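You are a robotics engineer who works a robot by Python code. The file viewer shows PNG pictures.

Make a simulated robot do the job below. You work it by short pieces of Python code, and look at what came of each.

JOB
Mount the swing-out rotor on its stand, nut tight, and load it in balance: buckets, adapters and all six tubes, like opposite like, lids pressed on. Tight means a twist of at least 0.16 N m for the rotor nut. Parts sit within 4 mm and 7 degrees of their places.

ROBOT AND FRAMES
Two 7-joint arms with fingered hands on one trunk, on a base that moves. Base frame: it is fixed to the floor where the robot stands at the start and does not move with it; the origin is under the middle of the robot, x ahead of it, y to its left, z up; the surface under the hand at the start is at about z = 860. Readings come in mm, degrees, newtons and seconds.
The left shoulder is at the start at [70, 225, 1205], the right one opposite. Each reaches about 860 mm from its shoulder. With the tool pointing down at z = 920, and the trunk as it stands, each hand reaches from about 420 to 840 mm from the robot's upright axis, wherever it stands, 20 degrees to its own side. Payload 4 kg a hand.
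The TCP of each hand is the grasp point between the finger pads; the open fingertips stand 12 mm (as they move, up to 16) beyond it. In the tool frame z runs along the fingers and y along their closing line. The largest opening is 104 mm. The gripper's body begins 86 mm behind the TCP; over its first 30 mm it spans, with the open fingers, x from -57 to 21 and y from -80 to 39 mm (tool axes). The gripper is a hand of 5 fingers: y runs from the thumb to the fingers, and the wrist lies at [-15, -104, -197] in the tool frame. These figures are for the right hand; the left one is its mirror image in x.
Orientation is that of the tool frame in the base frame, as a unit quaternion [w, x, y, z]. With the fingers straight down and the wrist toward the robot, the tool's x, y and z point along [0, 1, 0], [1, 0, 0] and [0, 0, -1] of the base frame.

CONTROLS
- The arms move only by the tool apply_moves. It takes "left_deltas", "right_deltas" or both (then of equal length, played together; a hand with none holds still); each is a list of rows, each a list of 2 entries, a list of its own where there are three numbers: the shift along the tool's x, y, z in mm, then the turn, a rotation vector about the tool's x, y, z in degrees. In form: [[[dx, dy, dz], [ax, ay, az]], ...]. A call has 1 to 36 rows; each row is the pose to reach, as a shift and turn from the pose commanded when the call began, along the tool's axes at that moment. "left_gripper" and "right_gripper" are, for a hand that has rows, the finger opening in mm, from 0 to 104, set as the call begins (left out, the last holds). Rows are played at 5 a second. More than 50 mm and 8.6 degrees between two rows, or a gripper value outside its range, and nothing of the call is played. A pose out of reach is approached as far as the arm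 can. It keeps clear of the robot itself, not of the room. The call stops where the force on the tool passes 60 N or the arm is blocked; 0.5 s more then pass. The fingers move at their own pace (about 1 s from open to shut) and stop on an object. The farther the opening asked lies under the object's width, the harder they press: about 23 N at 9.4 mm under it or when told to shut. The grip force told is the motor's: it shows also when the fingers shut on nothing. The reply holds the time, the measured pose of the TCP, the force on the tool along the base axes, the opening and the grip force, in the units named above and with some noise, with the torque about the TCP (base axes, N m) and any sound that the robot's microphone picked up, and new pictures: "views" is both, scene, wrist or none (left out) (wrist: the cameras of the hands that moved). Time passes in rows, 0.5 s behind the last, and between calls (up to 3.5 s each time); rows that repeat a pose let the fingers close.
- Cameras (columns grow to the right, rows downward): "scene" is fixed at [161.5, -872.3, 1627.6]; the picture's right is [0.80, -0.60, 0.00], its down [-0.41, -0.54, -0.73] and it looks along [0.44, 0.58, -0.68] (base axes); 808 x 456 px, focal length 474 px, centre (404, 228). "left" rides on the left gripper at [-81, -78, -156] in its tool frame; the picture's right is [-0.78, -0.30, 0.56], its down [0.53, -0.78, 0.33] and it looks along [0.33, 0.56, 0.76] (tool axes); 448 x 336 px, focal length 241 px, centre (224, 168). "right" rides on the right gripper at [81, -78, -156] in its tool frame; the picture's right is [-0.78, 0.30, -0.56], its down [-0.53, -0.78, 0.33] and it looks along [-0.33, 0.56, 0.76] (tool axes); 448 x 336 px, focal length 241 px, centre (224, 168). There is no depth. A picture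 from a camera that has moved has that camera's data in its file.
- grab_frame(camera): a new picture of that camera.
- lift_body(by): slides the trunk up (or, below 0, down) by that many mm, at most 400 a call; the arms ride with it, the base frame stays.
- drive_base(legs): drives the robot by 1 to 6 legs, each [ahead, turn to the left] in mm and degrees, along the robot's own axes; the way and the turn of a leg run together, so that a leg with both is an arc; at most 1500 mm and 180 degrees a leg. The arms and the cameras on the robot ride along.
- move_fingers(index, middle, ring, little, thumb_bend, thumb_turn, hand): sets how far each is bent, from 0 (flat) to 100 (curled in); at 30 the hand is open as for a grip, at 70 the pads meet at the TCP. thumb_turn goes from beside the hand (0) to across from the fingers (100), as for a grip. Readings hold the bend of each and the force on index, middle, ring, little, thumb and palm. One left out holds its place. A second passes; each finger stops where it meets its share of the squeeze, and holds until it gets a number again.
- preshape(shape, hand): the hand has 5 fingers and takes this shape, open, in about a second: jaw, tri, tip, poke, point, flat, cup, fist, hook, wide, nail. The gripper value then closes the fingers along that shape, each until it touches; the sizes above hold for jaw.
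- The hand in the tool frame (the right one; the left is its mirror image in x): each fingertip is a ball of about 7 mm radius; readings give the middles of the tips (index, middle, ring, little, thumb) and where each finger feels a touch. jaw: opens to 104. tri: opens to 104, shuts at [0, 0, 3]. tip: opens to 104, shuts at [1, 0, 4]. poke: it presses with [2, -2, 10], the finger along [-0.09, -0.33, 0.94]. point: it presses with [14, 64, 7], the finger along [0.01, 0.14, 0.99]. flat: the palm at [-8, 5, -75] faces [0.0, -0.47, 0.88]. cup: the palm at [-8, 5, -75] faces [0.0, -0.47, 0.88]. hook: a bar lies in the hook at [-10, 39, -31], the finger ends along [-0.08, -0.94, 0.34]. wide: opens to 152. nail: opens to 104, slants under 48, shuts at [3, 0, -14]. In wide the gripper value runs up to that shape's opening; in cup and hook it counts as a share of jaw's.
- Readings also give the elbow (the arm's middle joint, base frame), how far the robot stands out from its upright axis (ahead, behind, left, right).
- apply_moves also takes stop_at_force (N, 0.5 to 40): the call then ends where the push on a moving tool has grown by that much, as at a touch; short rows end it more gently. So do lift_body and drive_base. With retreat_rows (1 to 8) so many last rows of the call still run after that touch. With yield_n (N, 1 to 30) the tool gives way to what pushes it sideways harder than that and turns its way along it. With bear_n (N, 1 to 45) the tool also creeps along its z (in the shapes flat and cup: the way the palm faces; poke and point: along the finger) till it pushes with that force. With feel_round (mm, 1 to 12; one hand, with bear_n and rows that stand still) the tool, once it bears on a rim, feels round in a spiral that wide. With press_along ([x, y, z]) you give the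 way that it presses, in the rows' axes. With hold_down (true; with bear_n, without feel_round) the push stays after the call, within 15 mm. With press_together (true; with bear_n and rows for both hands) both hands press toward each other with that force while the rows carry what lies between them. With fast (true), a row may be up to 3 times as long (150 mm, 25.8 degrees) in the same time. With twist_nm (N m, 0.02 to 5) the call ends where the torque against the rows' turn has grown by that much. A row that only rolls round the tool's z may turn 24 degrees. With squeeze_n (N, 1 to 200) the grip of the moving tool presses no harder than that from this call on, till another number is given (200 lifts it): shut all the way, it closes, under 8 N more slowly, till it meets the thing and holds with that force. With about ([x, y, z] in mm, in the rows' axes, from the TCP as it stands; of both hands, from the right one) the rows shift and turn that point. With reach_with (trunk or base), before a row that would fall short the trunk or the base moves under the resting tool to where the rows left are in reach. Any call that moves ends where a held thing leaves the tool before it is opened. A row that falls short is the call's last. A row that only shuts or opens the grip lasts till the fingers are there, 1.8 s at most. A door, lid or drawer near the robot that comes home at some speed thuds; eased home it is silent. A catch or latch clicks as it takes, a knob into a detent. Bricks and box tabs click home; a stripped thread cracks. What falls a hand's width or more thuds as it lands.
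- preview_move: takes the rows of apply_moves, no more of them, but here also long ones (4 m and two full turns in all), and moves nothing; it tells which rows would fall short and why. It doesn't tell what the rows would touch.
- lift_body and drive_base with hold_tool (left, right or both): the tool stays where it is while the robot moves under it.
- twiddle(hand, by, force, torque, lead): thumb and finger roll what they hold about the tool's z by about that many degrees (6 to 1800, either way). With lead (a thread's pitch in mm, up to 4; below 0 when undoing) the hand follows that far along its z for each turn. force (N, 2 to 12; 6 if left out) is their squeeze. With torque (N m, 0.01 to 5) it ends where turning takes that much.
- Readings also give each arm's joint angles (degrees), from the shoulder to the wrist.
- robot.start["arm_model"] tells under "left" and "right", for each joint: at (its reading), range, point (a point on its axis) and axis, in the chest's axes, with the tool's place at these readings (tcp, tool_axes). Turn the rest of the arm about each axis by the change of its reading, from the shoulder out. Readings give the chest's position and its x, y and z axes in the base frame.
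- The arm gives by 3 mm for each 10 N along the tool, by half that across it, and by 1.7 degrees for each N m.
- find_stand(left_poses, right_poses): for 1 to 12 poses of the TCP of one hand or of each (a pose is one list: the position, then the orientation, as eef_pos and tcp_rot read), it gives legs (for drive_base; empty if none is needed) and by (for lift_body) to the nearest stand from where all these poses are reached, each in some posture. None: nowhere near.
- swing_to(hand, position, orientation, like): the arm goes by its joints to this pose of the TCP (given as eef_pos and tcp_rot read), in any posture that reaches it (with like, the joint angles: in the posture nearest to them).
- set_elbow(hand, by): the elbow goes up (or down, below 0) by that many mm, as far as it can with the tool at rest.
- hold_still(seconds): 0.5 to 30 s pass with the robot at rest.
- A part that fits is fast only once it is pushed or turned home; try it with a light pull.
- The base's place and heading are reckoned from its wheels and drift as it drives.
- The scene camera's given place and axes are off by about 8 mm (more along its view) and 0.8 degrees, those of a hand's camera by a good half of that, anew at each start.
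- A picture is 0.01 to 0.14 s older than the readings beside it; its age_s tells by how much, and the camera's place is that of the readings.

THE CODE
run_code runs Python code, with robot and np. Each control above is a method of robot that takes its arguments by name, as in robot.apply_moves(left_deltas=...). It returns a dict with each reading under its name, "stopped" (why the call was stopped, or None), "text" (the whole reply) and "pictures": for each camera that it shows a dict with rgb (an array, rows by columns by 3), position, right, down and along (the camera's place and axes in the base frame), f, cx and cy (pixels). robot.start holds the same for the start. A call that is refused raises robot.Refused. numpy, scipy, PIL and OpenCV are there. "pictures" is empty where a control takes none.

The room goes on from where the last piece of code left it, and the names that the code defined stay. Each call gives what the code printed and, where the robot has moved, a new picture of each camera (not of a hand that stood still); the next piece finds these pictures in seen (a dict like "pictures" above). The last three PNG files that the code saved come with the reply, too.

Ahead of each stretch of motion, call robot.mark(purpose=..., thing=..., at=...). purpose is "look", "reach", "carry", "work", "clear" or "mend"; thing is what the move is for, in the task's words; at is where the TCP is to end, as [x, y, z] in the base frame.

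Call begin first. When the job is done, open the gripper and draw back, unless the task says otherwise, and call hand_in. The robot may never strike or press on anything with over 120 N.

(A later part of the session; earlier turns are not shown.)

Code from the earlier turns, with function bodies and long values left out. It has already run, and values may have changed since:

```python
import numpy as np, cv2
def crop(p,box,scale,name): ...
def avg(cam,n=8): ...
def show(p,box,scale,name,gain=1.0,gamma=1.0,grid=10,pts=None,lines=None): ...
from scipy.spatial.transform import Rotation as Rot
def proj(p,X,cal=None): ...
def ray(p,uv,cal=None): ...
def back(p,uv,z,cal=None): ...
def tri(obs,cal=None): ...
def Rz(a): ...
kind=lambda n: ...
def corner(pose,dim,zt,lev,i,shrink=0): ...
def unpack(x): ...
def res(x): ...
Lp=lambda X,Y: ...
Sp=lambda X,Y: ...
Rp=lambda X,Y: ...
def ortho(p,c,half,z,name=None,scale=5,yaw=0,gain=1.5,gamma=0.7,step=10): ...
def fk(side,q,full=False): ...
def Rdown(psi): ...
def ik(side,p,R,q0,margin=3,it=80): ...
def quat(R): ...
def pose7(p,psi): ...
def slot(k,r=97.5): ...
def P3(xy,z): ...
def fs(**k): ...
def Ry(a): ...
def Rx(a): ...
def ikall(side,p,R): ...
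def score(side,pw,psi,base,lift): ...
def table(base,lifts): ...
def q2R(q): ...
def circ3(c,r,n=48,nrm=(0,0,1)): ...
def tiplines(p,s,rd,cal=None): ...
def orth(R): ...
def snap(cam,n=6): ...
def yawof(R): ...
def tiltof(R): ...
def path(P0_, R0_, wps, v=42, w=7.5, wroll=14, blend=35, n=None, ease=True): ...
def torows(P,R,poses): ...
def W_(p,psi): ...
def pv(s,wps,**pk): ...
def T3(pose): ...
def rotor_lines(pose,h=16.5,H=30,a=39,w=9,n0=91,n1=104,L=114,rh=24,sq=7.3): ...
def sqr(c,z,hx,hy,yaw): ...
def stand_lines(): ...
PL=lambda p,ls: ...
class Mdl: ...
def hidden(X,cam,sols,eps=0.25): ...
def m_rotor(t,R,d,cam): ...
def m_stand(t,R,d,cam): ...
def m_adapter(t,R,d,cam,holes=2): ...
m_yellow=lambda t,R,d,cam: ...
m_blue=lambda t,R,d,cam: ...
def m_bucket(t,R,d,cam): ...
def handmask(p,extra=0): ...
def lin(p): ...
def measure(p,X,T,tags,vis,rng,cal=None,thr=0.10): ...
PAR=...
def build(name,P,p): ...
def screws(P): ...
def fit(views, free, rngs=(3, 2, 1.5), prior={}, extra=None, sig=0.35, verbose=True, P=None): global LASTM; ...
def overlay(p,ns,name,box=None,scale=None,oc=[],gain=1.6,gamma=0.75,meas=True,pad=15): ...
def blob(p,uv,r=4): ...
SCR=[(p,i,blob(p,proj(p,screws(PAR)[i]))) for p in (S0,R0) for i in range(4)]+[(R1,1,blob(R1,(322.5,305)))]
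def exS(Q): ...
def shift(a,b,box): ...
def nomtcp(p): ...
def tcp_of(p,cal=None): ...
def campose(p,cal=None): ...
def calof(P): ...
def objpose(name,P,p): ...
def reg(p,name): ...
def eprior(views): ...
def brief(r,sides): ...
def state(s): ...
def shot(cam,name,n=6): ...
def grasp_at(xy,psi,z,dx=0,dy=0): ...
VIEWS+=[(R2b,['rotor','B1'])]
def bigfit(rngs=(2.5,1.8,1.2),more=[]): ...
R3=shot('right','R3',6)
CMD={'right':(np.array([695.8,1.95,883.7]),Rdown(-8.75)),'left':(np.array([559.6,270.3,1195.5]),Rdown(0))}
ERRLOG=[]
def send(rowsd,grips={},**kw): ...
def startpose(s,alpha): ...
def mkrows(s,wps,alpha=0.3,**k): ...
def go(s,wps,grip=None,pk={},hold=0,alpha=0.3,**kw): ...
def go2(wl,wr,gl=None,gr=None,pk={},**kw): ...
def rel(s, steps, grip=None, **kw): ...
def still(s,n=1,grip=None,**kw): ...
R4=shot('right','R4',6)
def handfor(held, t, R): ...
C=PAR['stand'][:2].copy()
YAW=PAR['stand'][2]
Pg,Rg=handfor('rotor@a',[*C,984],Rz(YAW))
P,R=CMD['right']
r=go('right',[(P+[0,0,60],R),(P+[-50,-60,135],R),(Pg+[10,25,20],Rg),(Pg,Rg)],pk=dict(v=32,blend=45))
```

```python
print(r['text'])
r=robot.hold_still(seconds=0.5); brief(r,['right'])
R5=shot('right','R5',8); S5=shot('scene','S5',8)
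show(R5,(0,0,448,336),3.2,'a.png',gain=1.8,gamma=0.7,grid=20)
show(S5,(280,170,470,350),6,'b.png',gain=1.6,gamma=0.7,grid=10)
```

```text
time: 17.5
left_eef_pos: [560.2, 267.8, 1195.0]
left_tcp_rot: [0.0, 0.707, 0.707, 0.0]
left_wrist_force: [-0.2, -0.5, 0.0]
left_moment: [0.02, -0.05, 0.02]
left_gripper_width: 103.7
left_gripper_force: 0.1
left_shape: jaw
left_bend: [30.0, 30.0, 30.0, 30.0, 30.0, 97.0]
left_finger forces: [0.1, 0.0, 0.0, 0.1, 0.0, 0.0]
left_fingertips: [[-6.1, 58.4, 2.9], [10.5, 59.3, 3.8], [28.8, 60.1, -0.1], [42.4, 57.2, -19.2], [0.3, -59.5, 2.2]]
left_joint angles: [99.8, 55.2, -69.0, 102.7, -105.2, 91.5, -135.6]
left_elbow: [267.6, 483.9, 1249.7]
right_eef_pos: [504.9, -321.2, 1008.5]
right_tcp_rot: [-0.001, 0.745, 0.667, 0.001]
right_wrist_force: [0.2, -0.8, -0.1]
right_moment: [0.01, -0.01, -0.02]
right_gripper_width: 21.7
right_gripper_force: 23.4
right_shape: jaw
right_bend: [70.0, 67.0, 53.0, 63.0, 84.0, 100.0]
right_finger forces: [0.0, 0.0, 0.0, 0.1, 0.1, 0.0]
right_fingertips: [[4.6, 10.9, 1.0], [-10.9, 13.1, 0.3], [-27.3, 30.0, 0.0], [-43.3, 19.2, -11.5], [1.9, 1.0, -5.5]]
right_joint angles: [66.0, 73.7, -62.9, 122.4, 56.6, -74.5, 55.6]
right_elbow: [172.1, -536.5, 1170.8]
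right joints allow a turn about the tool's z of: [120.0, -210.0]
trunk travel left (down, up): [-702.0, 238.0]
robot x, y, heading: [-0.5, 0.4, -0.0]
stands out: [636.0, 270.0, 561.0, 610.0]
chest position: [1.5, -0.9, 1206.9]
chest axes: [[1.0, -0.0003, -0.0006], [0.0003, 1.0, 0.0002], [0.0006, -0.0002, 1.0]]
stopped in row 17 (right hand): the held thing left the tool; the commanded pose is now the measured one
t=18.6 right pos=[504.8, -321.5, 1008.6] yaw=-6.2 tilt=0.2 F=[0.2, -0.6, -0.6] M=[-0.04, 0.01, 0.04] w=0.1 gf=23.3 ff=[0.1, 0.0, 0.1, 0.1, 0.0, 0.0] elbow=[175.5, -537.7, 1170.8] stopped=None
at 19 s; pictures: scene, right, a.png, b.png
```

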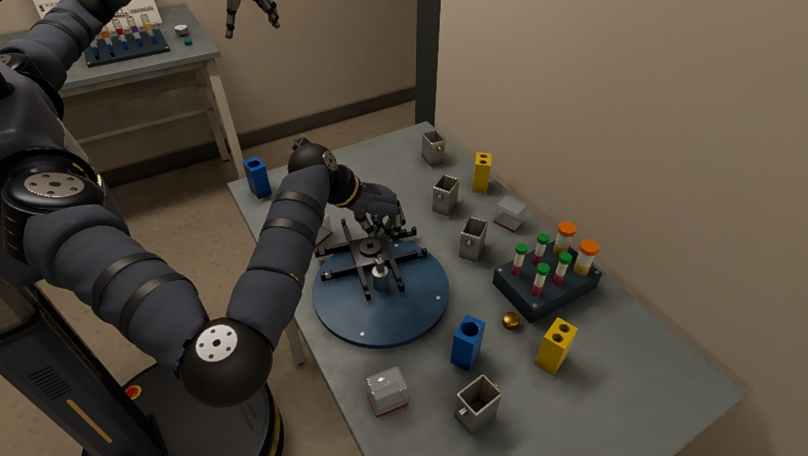

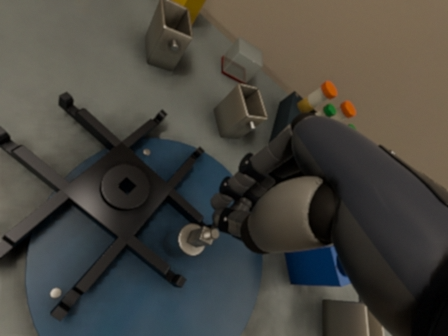

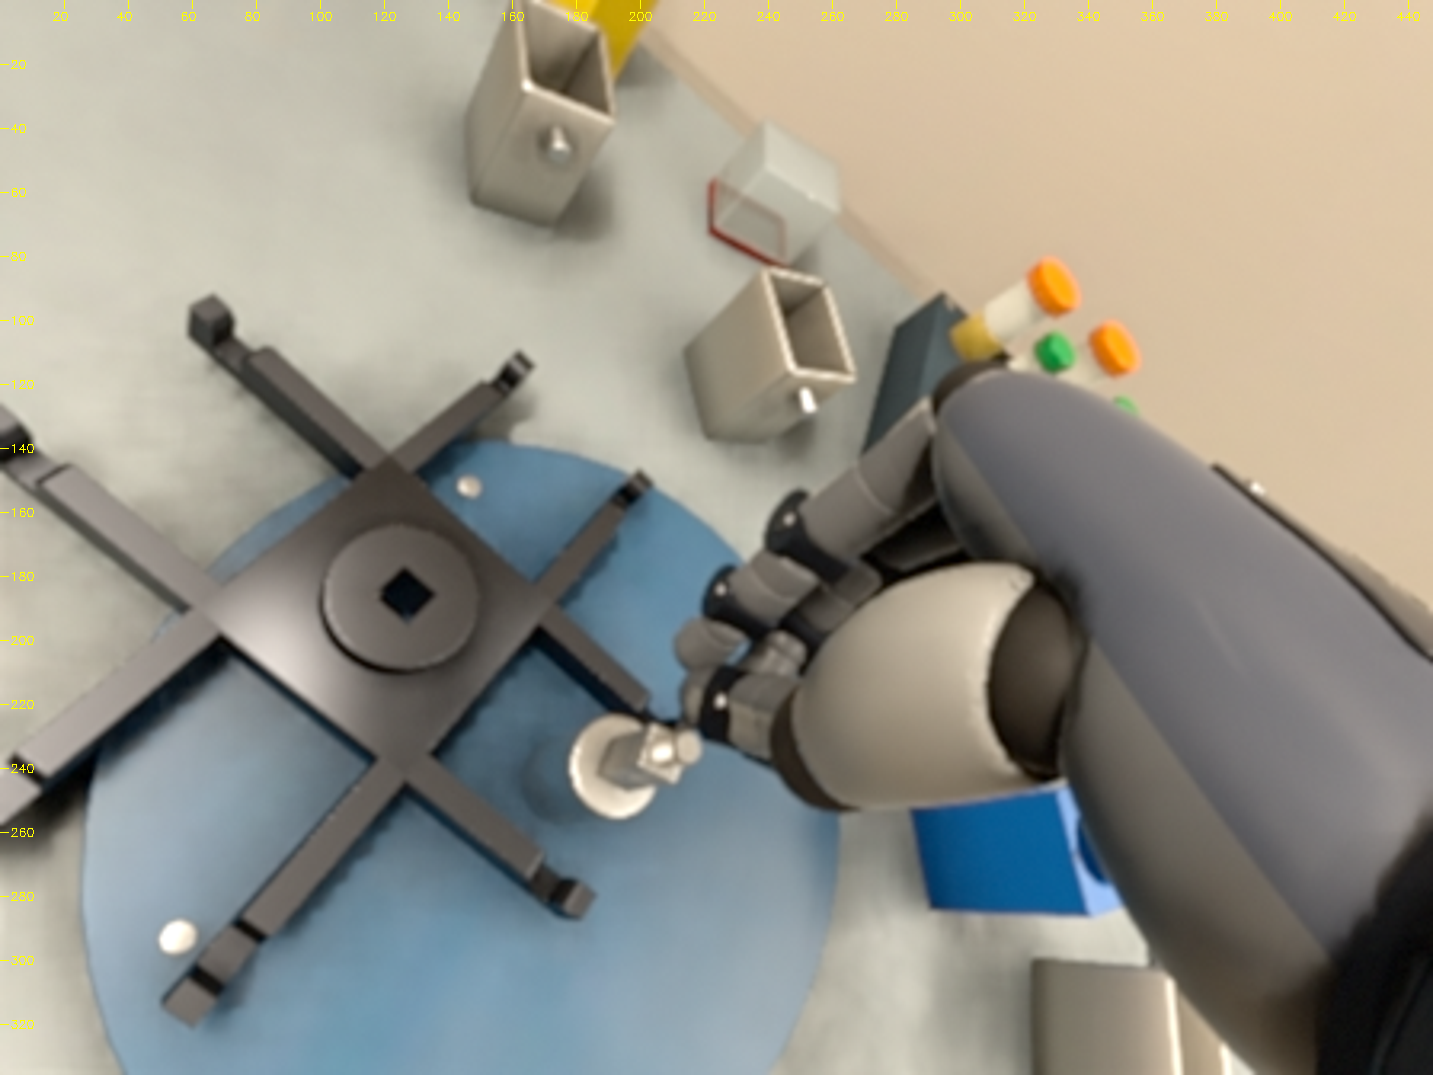

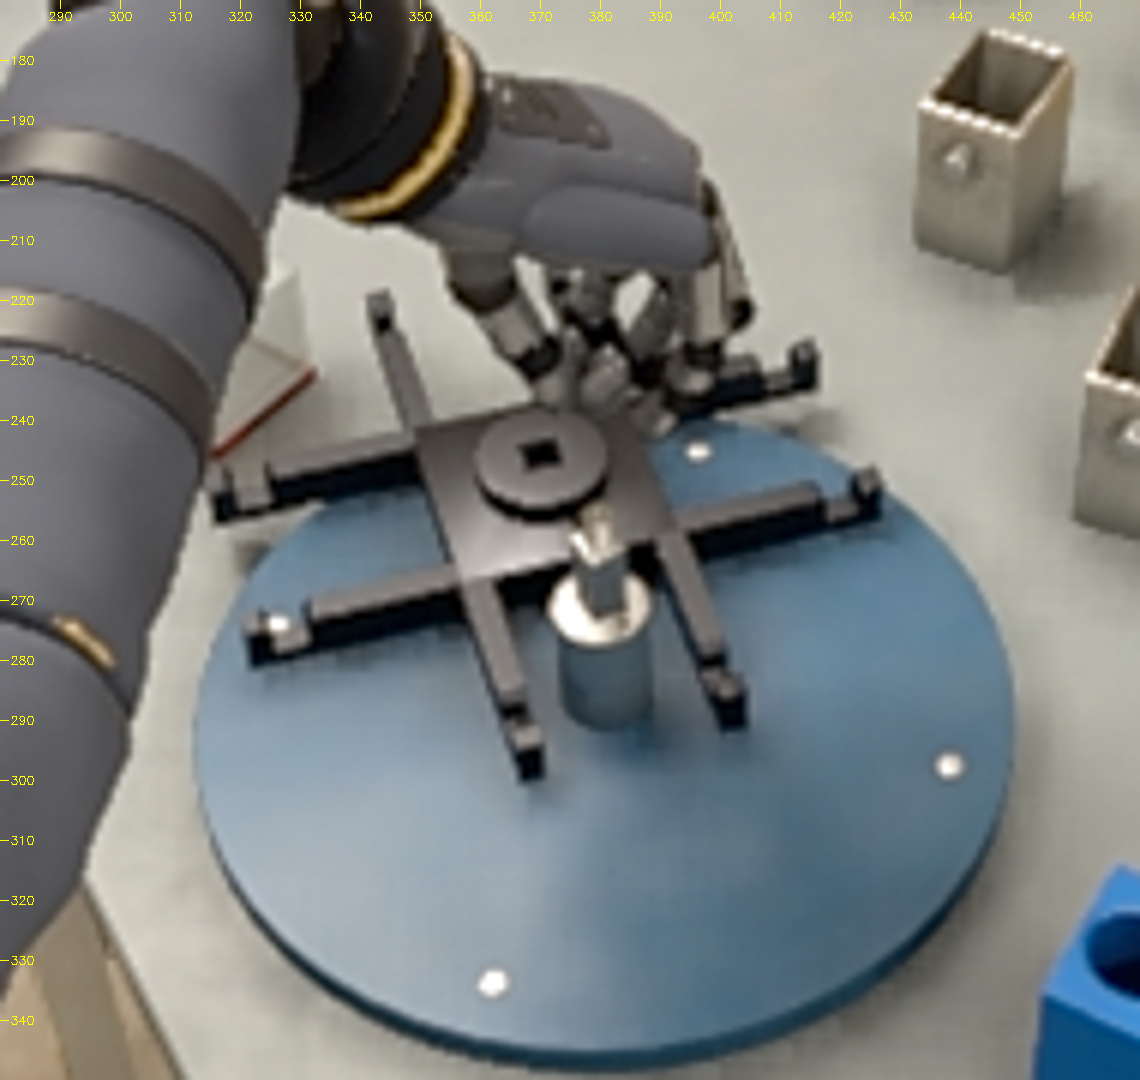

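```python
c=back(R5,(127,185.3),PAR['zt'][0]+14+32); a=back(R5,(66,98),896);b=back(R5,(180,281),896);print(c,a,b)
p1=back(R5,(128,240),896);p2=back(R5,(170,191),896);print(np.degrees(np.arctan2(*(p2-p1)[1::-1])))
PAR['rotor2']=np.array([c[0],c[1],876,np.degrees(np.arctan2(*(p2-p1)[1::-1])),0,0])
R5['polys']=[[(208,198),(240,152),(292,120),(335,255),(258,256),(240,240),(211,228)]]
S5['polys']=[[(200,150),(345,150),(405,190),(408,225),(394,245),(366,238),(352,212),(328,205),(312,255),(295,335),(200,400)]]
fit([(R5,['rotor2'],['stand']),(S5,['rotor2'],['stand'])],['rotor2'],rngs=(5,3,2,1.2))
SCR+=[(R5,0,blob(R5,(146.5,152),5)),(R5,3,blob(R5,(55.5,293),7))]
VIEWS+=[(R5,['rotor2','stand','B2','B3','U1']),(S5,['rotor2'],['stand'])]
bigfit()
overlay(R5,['rotor2','stand','B2','B3','U1'],'a.png',box=(0,0,448,336),scale=3.2)
zt=PAR['zt'][0];C=PAR['stand'][:2].copy();YAW=PAR['stand'][2]
show(R5,(170,215,225,265),20,'b.png',gain=1.2,gamma=0.9,grid=5,lines=PL(R5,[sqr(C,zt+60,6.5,6.5,YAW),sqr(C,zt+91,6.5,6.5,YAW),circ3([*C,zt+104.5],4),circ3([*C,zt+60],16)]))
```

```text
[ 531.1  -258.85  908.  ] [ 597.38 -165.71  896.  ] [ 461.34 -351.19  896.  ]
-18.99539067126666
rotor2 [ 530.53 -259.05  875.79  -18.84   -0.03    0.14] +- [0.05 0.05 0.1  0.03 0.09 0.08]
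r:rotor2:268:0.12 s:rotor2:223:0.11
cal_scene [ 2.7  -4.26  0.48 -0.41 -0.3  -0.23] +- [2.29 1.99 2.56 0.04 0.08 0.07]
cal_left [-1.49 -1.3  -2.28  0.01  0.04 -0.03] +- [2.03 2.02 2.27 0.11 0.11 0.1 ]
cal_right [-2.21  2.31  5.39  0.26  0.07  0.05] +- [1.97 1.96 2.13 0.07 0.06 0.08]
zt [861.82] +- [2.06]
d_rotor [ 19.83  31.75  39.89   9.86  91.7  115.96  23.78   7.43  19.85] +- [0.13 0.16 0.07 0.05 0.17 0.21 0.06 0.07 0.24]
d_stand [139.3   14.09  15.76  60.14 105.12   3.76] +- [0.24 0.26 0.11 0.44 0.53 0.2 ]
d_adapter [51.41 37.28 87.52  8.44 25.19 15.09] +- [0.19 0.16 0.24 0.11 0.3  0.18]
d_bucket [57.29 43.11 74.47  2.   60.   39.    3.    0.52] +- [0.18 0.17 0.18 0.08]
screw [85.18 14.37] +- [0.15 0.26]
B1 [878.81 -44.43  78.07] +- [2.1  1.98 0.33]
B2 [ 774.91 -218.8    25.13] +- [2.02 1.92 0.32]
B3 [ 725.24 -370.2    29.79] +- [2.01 1.91 0.43]
B4 [ 473.1  -653.93  181.31] +- [2.07 2.01 0.55]
U1 [ 535.41 -561.37  203.43] +- [2.03 1.96 0.37]
U2 [436.66 108.78  91.05] +- [2.19 2.18 0.61]
Y1 [ 900.4  -211.43   43.69] +- [2.06 1.95 0.31]
Y2 [ 653.82 -659.32   13.63] +- [2.07 1.98 0.36]
rotor [693.51  -7.98  -8.85] +- [2.07 1.97 0.1 ]
rotor2 [ 530.2  -259.24  876.01  -18.8     0.04    0.11] +- [2.02 1.92 2.07 0.1  0.12 0.11]
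stand [ 500.   -341.09   -6.48] +- [2.02 1.92 0.1 ]
e_L0 [ 0.45 -0.25  0.42 -0.03 -0.05  0.03] +- [0.56 0.57 0.6  0.07 0.07 0.06]
e_R0 [ 0.07  0.51 -0.23 -0.02 -0.07  0.03] +- [0.54 0.54 0.48 0.06 0.05 0.05]
e_R1 [-0.44 -0.35 -0.61  0.02  0.01 -0.04] +- [0.4  0.42 0.39 0.06 0.06 0.05]
e_L1 [-0.41  0.25 -0.3   0.03  0.06 -0.03] +- [0.57 0.58 0.61 0.07 0.07 0.06]
e_R2b [0.55 0.06 0.07 0.01 0.04 0.  ] +- [0.52 0.52 0.43 0.07 0.06 0.05]
e_R5 [-0.3  -0.23  0.53 -0.   -0.01  0.01] +- [0.42 0.42 0.39 0.06 0.06 0.05]
s:rotor:239:0.10 s:stand:154:0.16 s:B1:63:0.19 s:B2:60:0.16 s:B3:60:0.14 s:B4:60:0.09 s:Y1:102:0.17 s:Y2:102:0.17 s:U1:94:0.17 s:U2:79:0.08 l:rotor:329:0.08 l:B1:63:0.09 l:B2:62:0.09 l:Y1:101:0.17 r:rotor:189:0.17 r:stand:150:0.16 r:B2:54:0.08 r:B3:57:0.16 r:Y1:91:0.08 r:U1:23:0.19 r:rotor:291:0.09 r:stand:19:0.08 r:B1:51:0.08 r:Y1:101:0.09 l:rotor:215:0.08 l:B1:60:0.11 r:rotor:201:0.18 r:B1:53:0.08 r:rotor2:281:0.12 r:stand:72:0.25 r:B2:57:0.09 r:B3:62:0.07 r:U1:15:0.09 s:rotor2:247:0.09
at 19 s; pictures: a.png, b.png
```

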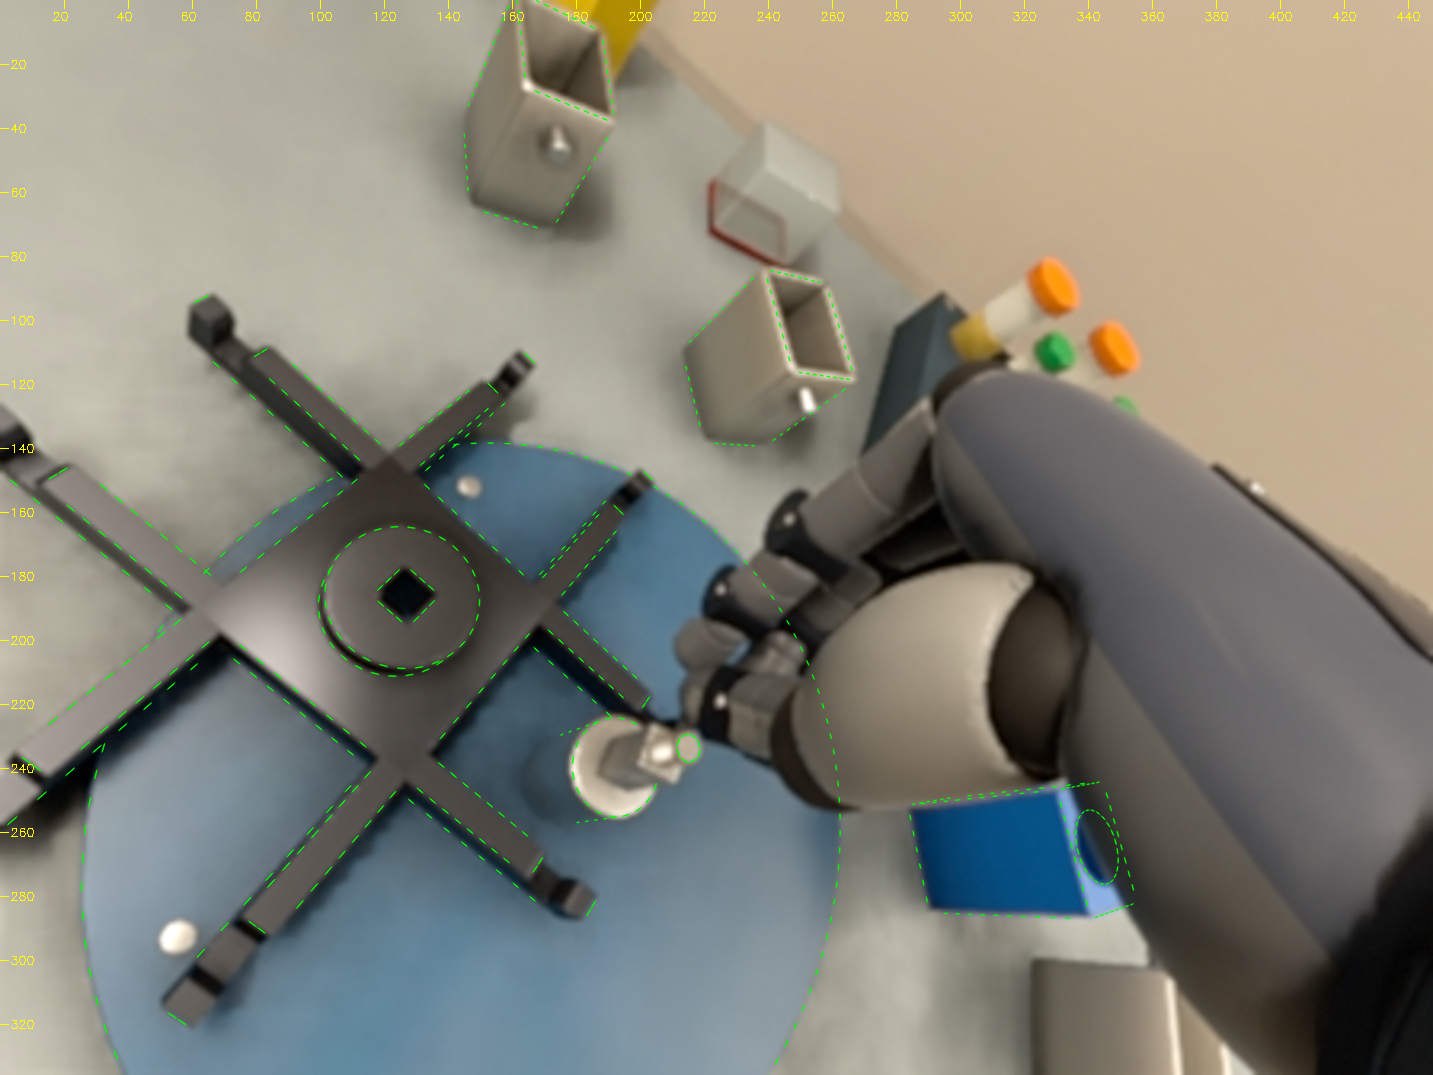

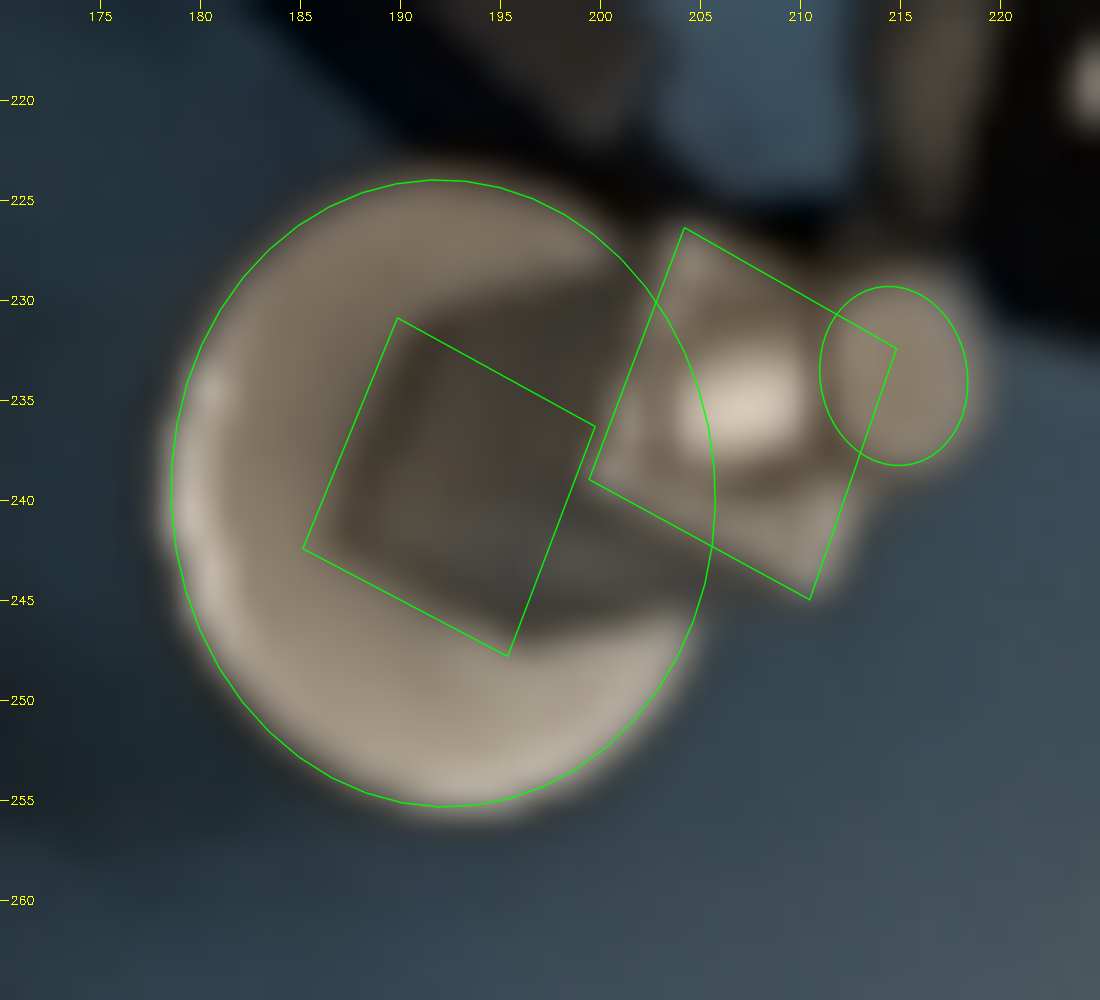

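```python
robot.mark(purpose='mend',thing='rotor',at=[530,-258,890])
r=robot.preshape(shape='tri',hand='right'); brief(r,['right']); print(r['right_fingertips'],r['right_bend'])
R6=shot('right','R6',4); S6=shot('scene','S6',4)
show(S6,(310,160,430,270),9,'b.png',gain=1.6,gamma=0.7,grid=10,lines=tiplines(S6,'right',r))
```

```text
t=19.5 right pos=[504.7, -321.5, 1008.8] yaw=-6.3 tilt=0.2 F=[-0.7, 0.7, 0.3] M=[0.0, 0.04, 0.01] w=98.3 gf=0.0 ff=[0.0, 0.0, 0.0, 0.0, 0.1, 0.1] elbow=[175.5, -537.7, 1170.8] stopped=None
[[9.1, 53.0, 5.3], [-8.7, 55.1, 4.9], [-24.5, -9.3, -52.2], [-34.6, -10.0, -57.6], [0.0, -55.6, 3.2]] [34.0, 33.0, 93.0, 93.0, 33.0, 97.0]
at 19 s; pictures: scene, right, b.png
```

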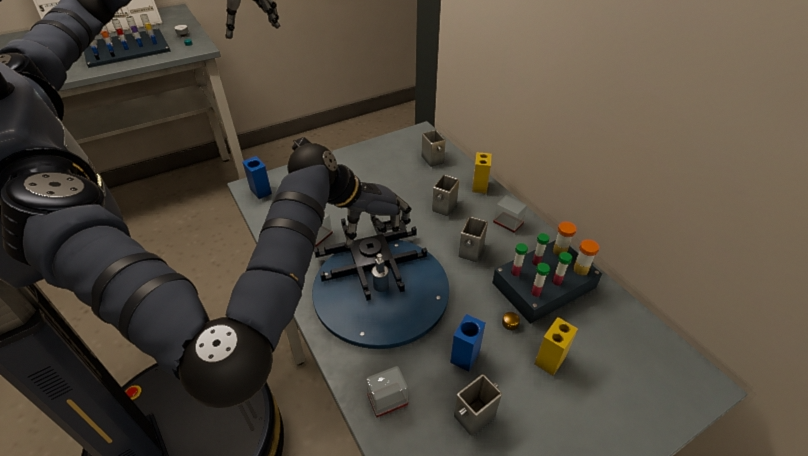

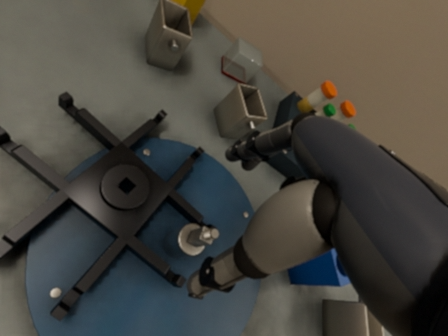

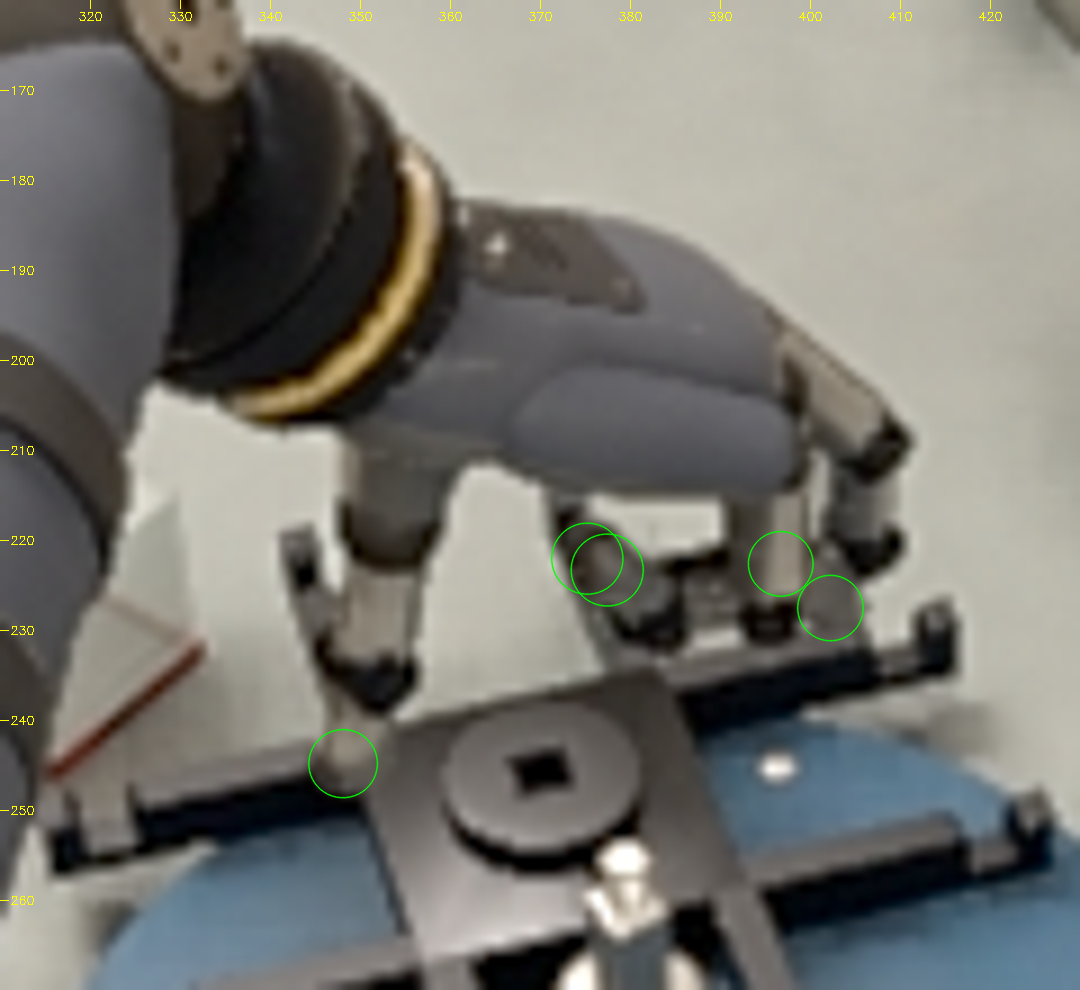

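```python
CMD['right']=state('right')
rp=PAR['rotor2']; g=np.array([rp[0],rp[1],rp[2]+14.0]); psi=rp[3]
r=go('right',[(g+[-3,-6,85],psi),(g+[0,0,22],psi)],grip=98,pk=dict(v=30))
r=go('right',[(g,psi)],pk=dict(v=8),stop_at_force=5,alpha=0.5)
R7=shot('right','R7',4)
PAR['rotor@b']=np.array([0,0,-14,0,0,0.])
def held_from_world(name,p,pose):
    t,R=T3(pose) if len(pose)>3 else (np.array([pose[0],pose[1],PAR['zt'][0]]),Rz(pose[2])); Pt,Rt=tcp_of(p); Ru=Rt@Rdown(0).T
    PAR[name]=np.concatenate([Ru.T@(t-Pt),Rot.from_matrix(Ru.T@R).as_euler('ZXY',degrees=True)]); return PAR[name]
print(held_from_world('rotor@b',R7,rp))
R7['polys']=[[(222,146),(240,132),(290,119),(320,190),(262,185),(229,165)],[(182,285),(205,255),(230,248),(248,205),(280,180),(320,176),(338,252),(270,286),(235,302),(200,308),(184,304)]]
fit([(R7,['rotor@b'],['stand'])],['rotor@b'],rngs=(3,2,1.2))
print(r['right_fingertips'])
```

```text
t=21.4 right pos=[526.1, -259.7, 910.7] yaw=-18.8 tilt=0.1 F=[0.0, 0.0, -0.5] M=[0.04, 0.02, 0.01] w=96.6 gf=0.1 ff=[0.0, 0.1, 0.0, 0.0, 0.1, 0.0] elbow=[241.4, -492.7, 1108.9] stopped=None
   measured-commanded [-3.42 -0.69 -0.82] [-0.16  0.01  0.07]
t=22.8 right pos=[530.2, -259.4, 890.4] yaw=-18.8 tilt=0.0 F=[0.4, 0.5, -0.5] M=[-0.02, -0.01, 0.02] w=96.6 gf=0.1 ff=[0.1, 0.0, 0.0, 0.1, 0.0, 0.0] elbow=[237.7, -485.1, 1102.5] stopped=None
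   measured-commanded [-0.89 -1.04  0.27] [-0.15 -0.07  0.03]
[ -1.02   0.37 -14.68   0.01   0.08   0.2 ]
rotor@b [ -0.68  -0.08 -15.13   0.08   0.26  -0.  ] +- [0.07 0.05 0.1  0.03 0.08 0.08]
r:rotor@b:170:0.19
[[7.9, 51.0, 4.5], [-9.1, 56.3, 4.2], [-24.6, -7.1, -56.0], [-35.8, -7.4, -61.2], [0.0, -56.8, 2.5]]
at 23 s; pictures: scene, right
```

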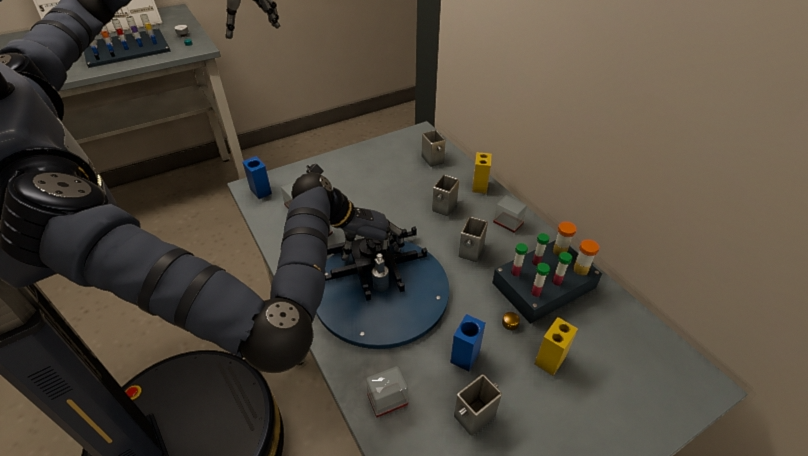

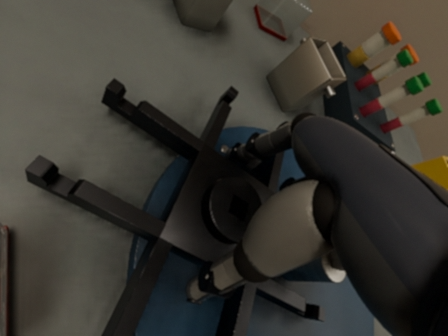

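```python
r=rel('right',[(0,0,-1.5)],grip=0); print(r.get('right_touch'),r['right_fingertips'])
def inhand(name,held,polys,rngs=(3,2,1.2),oc=['stand'],n=4):
    p=shot('right',name,n); p['polys']=polys
    fit([(p,[held],oc)],[held],rngs=rngs); return p
R8=inhand('R8','rotor@b',R3['polys'])
r=rel('right',[(0,0,3),(0,0,7),(0,0,10),(0,0,10),(0,0,10)]); print(r.get('right_touch'),r['right_fingertips'],r['right_mean force'])
R9=inhand('R9','rotor@b',R3['polys'],rngs=(5,3,2,1.2))
r=robot.hold_still(seconds=1.0); brief(r,['right']); print(r.get('right_touch'),r['right_fingertips'],r['right_mean force'])
R10=inhand('R10','rotor@b',R3['polys'],rngs=(5,3,2,1.2))
overlay(R10,['rotor@b'],'a.png',box=(0,0,448,336),scale=2.6)
```

```text
t=23.5 right pos=[531.1, -259.0, 888.7] yaw=-18.6 tilt=0.2 F=[0.4, 0.6, 0.3] M=[0.02, 0.02, -0.04] w=85.2 gf=0.0 ff=[0.4, 0.1, 0.1, 0.0, 0.7, 0.0] elbow=[237.7, -485.1, 1102.5] stopped=None
   measured-commanded [-1.01 -0.38 -0.2 ] [-0.18  0.02  0.11]
[[7.9, 37.2, -5.7], None, None, None, [0.4, -42.4, 1.0]] [[8.1, 48.9, 5.3], [-8.8, 48.0, 3.3], [-24.6, -7.1, -56.0], [-35.8, -7.4, -61.2], [-0.6, -48.8, 3.1]]
rotor@b [ -0.98  -0.15 -13.94   0.04   0.21   0.07] +- [0.07 0.05 0.1  0.03 0.08 0.08]
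r:rotor@b:164:0.18
t=24.9 right pos=[533.7, -259.2, 896.0] yaw=-18.7 tilt=0.1 F=[0.3, -0.4, -7.2] M=[0.02, -0.17, -0.03] w=84.3 gf=22.9 ff=[10.6, 12.0, 0.0, 0.0, 21.1, 0.0] elbow=[241.4, -488.6, 1103.4] stopped=None
   measured-commanded [ 1.5   0.19 -3.1 ] [-0.1  -0.13  0.01]
[[8.2, 39.9, 1.8], [-9.0, 39.7, 4.1], None, None, [0.9, -40.4, 4.1]] [[7.8, 46.0, 6.1], [-8.8, 43.7, 4.1], [-24.2, -6.7, -63.6], [-36.0, -7.1, -68.0], [1.2, -44.8, 3.9]] [0.04, -0.15, -7.13]
rotor@b [  0.94   0.05 -20.42  -1.02  -0.25   0.33] +- [0.06 0.05 0.1  0.03 0.08 0.07]
r:rotor@b:176:0.17
t=25.9 right pos=[533.5, -259.1, 896.0] yaw=-18.7 tilt=0.2 F=[0.7, -0.4, -7.3] M=[0.03, -0.18, -0.03] w=84.4 gf=23.4 ff=[10.6, 12.1, 0.0, 0.1, 21.3, 0.1] elbow=[242.6, -487.2, 1102.1] stopped=None
[[7.5, 40.2, 2.3], [-8.9, 40.3, 3.8], None, None, [0.2, -40.0, 4.1]] [[7.8, 46.0, 6.1], [-8.8, 43.7, 4.1], [-25.2, -4.7, -65.1], [-37.0, -6.1, -70.7], [-0.2, -44.8, 3.8]] [0.62, -0.47, -7.39]
rotor@b [  0.89  -0.29 -20.46  -0.35  -0.16   0.42] +- [0.06 0.05 0.1  0.03 0.08 0.08]
r:rotor@b:174:0.18
at 26 s; pictures: scene, right, a.png
```

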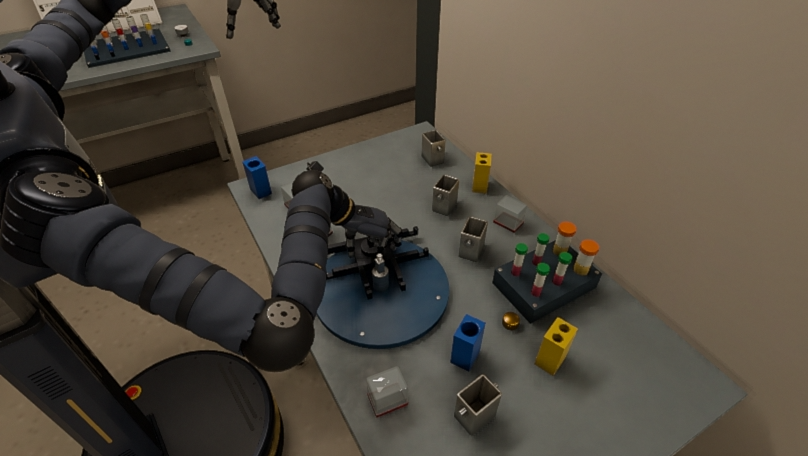

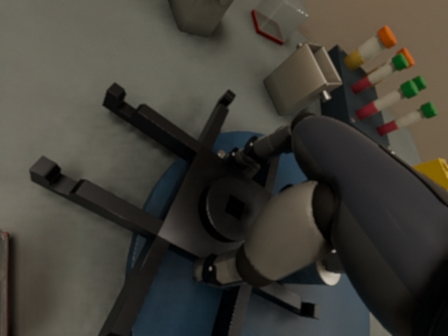

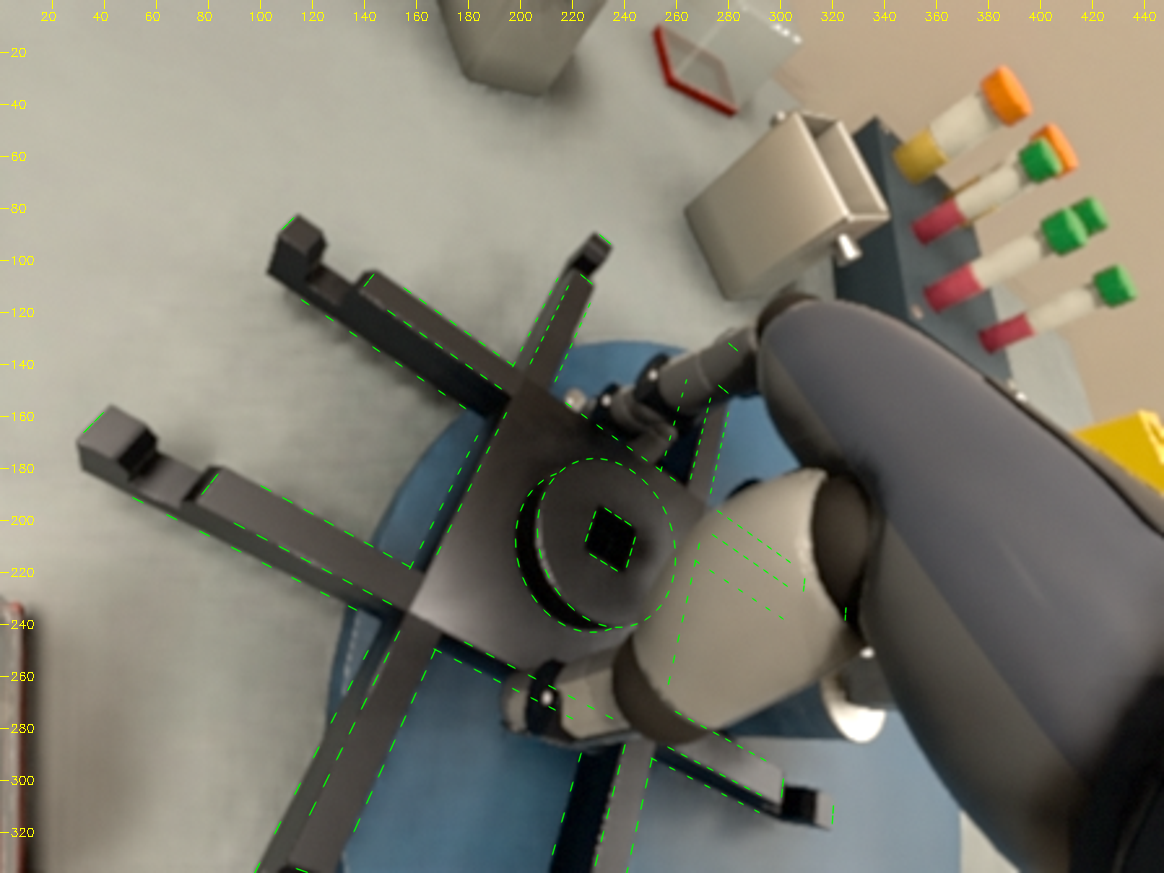

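```python
r=rel('right',[(0,0,-2),(0,0,-4),(-1.5,0,-7),(-1.5,0,-8.5)],grip=90)
r=still('right',2,grip=0); print(r.get('right_touch'),r['right_fingertips'])
R8=inhand('R11','rotor@b',R3['polys'],rngs=(7,4,2,1.2))
```

```text
t=27.0 right pos=[531.5, -259.3, 891.2] yaw=-18.8 tilt=0.3 F=[2.7, -1.0, 2.9] M=[-0.01, -0.1, -0.03] w=88.4 gf=0.1 ff=[2.6, 0.3, 0.0, 0.1, 0.0, 0.0] elbow=[240.8, -490.1, 1103.3] stopped=None
   measured-commanded [ 1.41 -0.5   0.87] [-0.16 -0.35  0.06]
t=28.1 right pos=[528.4, -261.0, 890.0] yaw=-18.7 tilt=0.1 F=[-1.0, -0.3, -0.3] M=[0.05, 0.02, 0.06] w=81.1 gf=23.3 ff=[6.1, 9.3, 0.0, 0.0, 17.1, 0.0] elbow=[240.7, -487.9, 1100.1] stopped=None
   measured-commanded [-1.12 -0.79 -0.86] [-0.19  0.05  0.14]
[[9.2, 42.4, -4.1], [-8.7, 43.1, 4.2], None, None, [0.0, -36.4, 3.1]] [[8.4, 50.1, 6.6], [-9.0, 47.6, 4.6], [-24.7, -7.3, -57.8], [-35.9, -7.8, -63.9], [0.7, -41.4, 3.5]]
rotor@b [ -1.3    0.41 -15.73  -0.62  -0.08   0.72] +- [0.1  0.08 0.17 0.04 0.11 0.12]
r:rotor@b:91:0.20
at 28 s; pictures: scene, right
```

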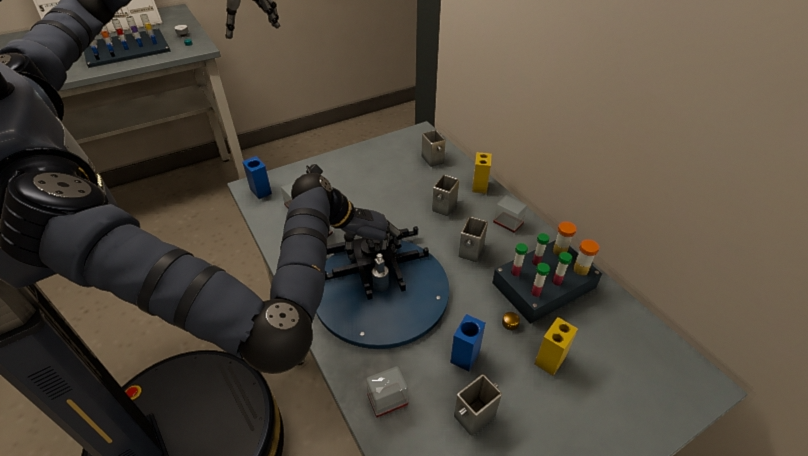

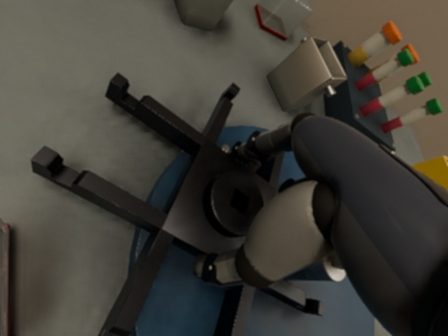

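```python
PAR['rotor@b']=np.array([3.3,0,-14.7,-0.5,0,0.])
fit([(R8,['rotor@b'],['stand'])],['rotor@b'],rngs=(3,2,1.2))
r=rel('right',[(0,0,0),(0,0,1),(0,0,3),(0,0,6),(0,0,10),(0,0,14),(0,0,14),(0,0,14),(0,0,14)]); print(r.get('right_touch'),r['right_fingertips'],r['right_mean force'])
R9=inhand('R12','rotor@b',R3['polys'],rngs=(4,3,2,1.2))
overlay(R9,['rotor@b'],'a.png',box=(0,0,448,336),scale=2.6)
```

```text
rotor@b [  4.04   0.83 -14.69  -0.42   0.19  -0.08] +- [0.07 0.05 0.1  0.03 0.09 0.08]
r:rotor@b:162:0.18
t=30.7 right pos=[530.5, -259.4, 903.1] yaw=-18.7 tilt=0.1 F=[0.3, -0.5, -9.8] M=[-0.03, 0.03, 0.03] w=77.9 gf=22.7 ff=[8.2, 11.4, 0.1, 0.0, 20.2, 0.1] elbow=[242.5, -488.9, 1102.9] stopped=None
   measured-commanded [ 0.46 -0.09 -1.26] [-0.15  0.12  0.15]
[[9.1, 43.5, -3.0], [-8.9, 43.6, 3.7], None, None, [0.3, -36.6, 3.0]] [[8.9, 48.9, 6.4], [-8.1, 46.6, 4.1], [-24.9, -5.1, -65.1], [-36.8, -5.5, -70.3], [0.7, -41.4, 3.5]] [-0.09, 0.07, -9.25]
rotor@b [  3.95   0.31 -15.53   0.14  -1.48  -0.1 ] +- [0.06 0.04 0.1  0.03 0.08 0.07]
r:rotor@b:183:0.18
at 31 s; pictures: scene, right, a.png
```

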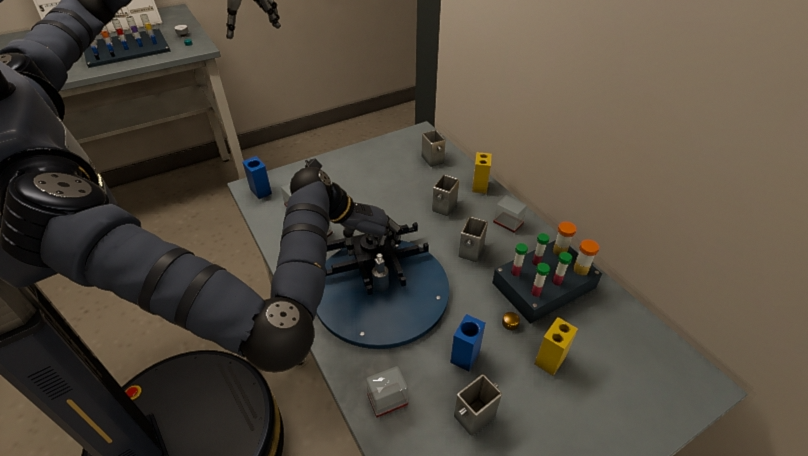

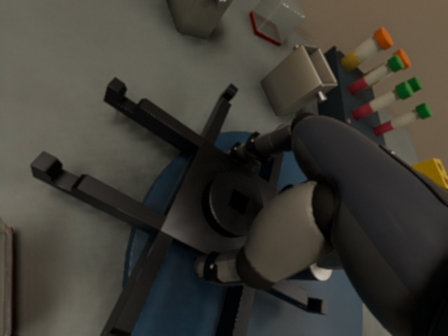

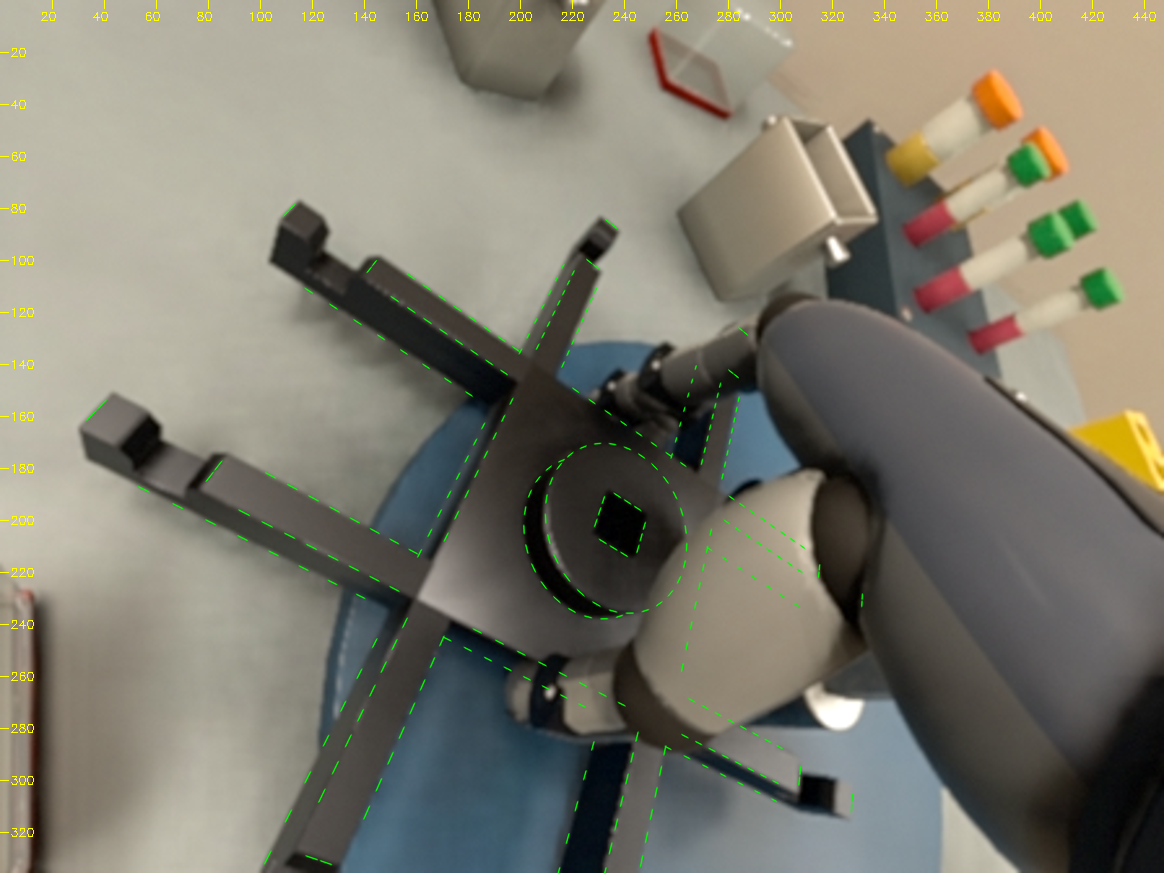

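```python
robot.mark(purpose='carry',thing='rotor',at=[496,-341,937])
h0=PAR['rotor@b'].copy()
P,R=CMD['right']
r=go('right',[(P+[0,0,55],R)],pk=dict(v=12),alpha=0); print(r.get('right_touch'))
R13=inhand('R13','rotor@b',R3['polys'],rngs=(4,3,2,1.2))
d=PAR['rotor@b']-h0; print(d)
if abs(d[2])<0.8 and abs(d[4])<2:
    Pg,Rg=handfor('rotor@b',[*C,974],Rz(YAW)); print(Pg,yawof(Rg),tiltof(Rg))
    P,R=CMD['right']
    r=go('right',[(P+[0,0,42],R),(Pg+[0,0,6],Rg)],pk=dict(v=13,w=3,blend=25)); print(r.get('right_touch'))
    R14=inhand('R14','rotor@b',R3['polys'],rngs=(4,3,2,1.2),n=8)
    overlay(R14,['rotor@b','stand'],'a.png',box=(0,0,448,336),scale=3)
```

```text
t=32.6 right pos=[528.8, -260.1, 960.2] yaw=-18.7 tilt=0.3 F=[0.0, 0.2, -9.6] M=[0.04, 0.02, 0.01] w=74.4 gf=23.0 ff=[8.0, 12.7, 0.1, 0.1, 20.6, 0.0] elbow=[247.1, -492.7, 1124.4] stopped=None
   measured-commanded [-1.06 -1.02  0.53] [-0.08  0.23  0.14]
[[7.7, 44.0, -3.1], [-8.7, 43.6, 4.0], None, None, [1.7, -37.3, 2.5]]
rotor@b [  4.65   1.58 -15.16  -1.6    1.    -0.63] +- [0.06 0.04 0.09 0.03 0.07 0.07]
r:rotor@b:185:0.19
[ 0.7   1.27  0.36 -1.74  2.48 -0.53]
at 33 s; pictures: scene, right
```

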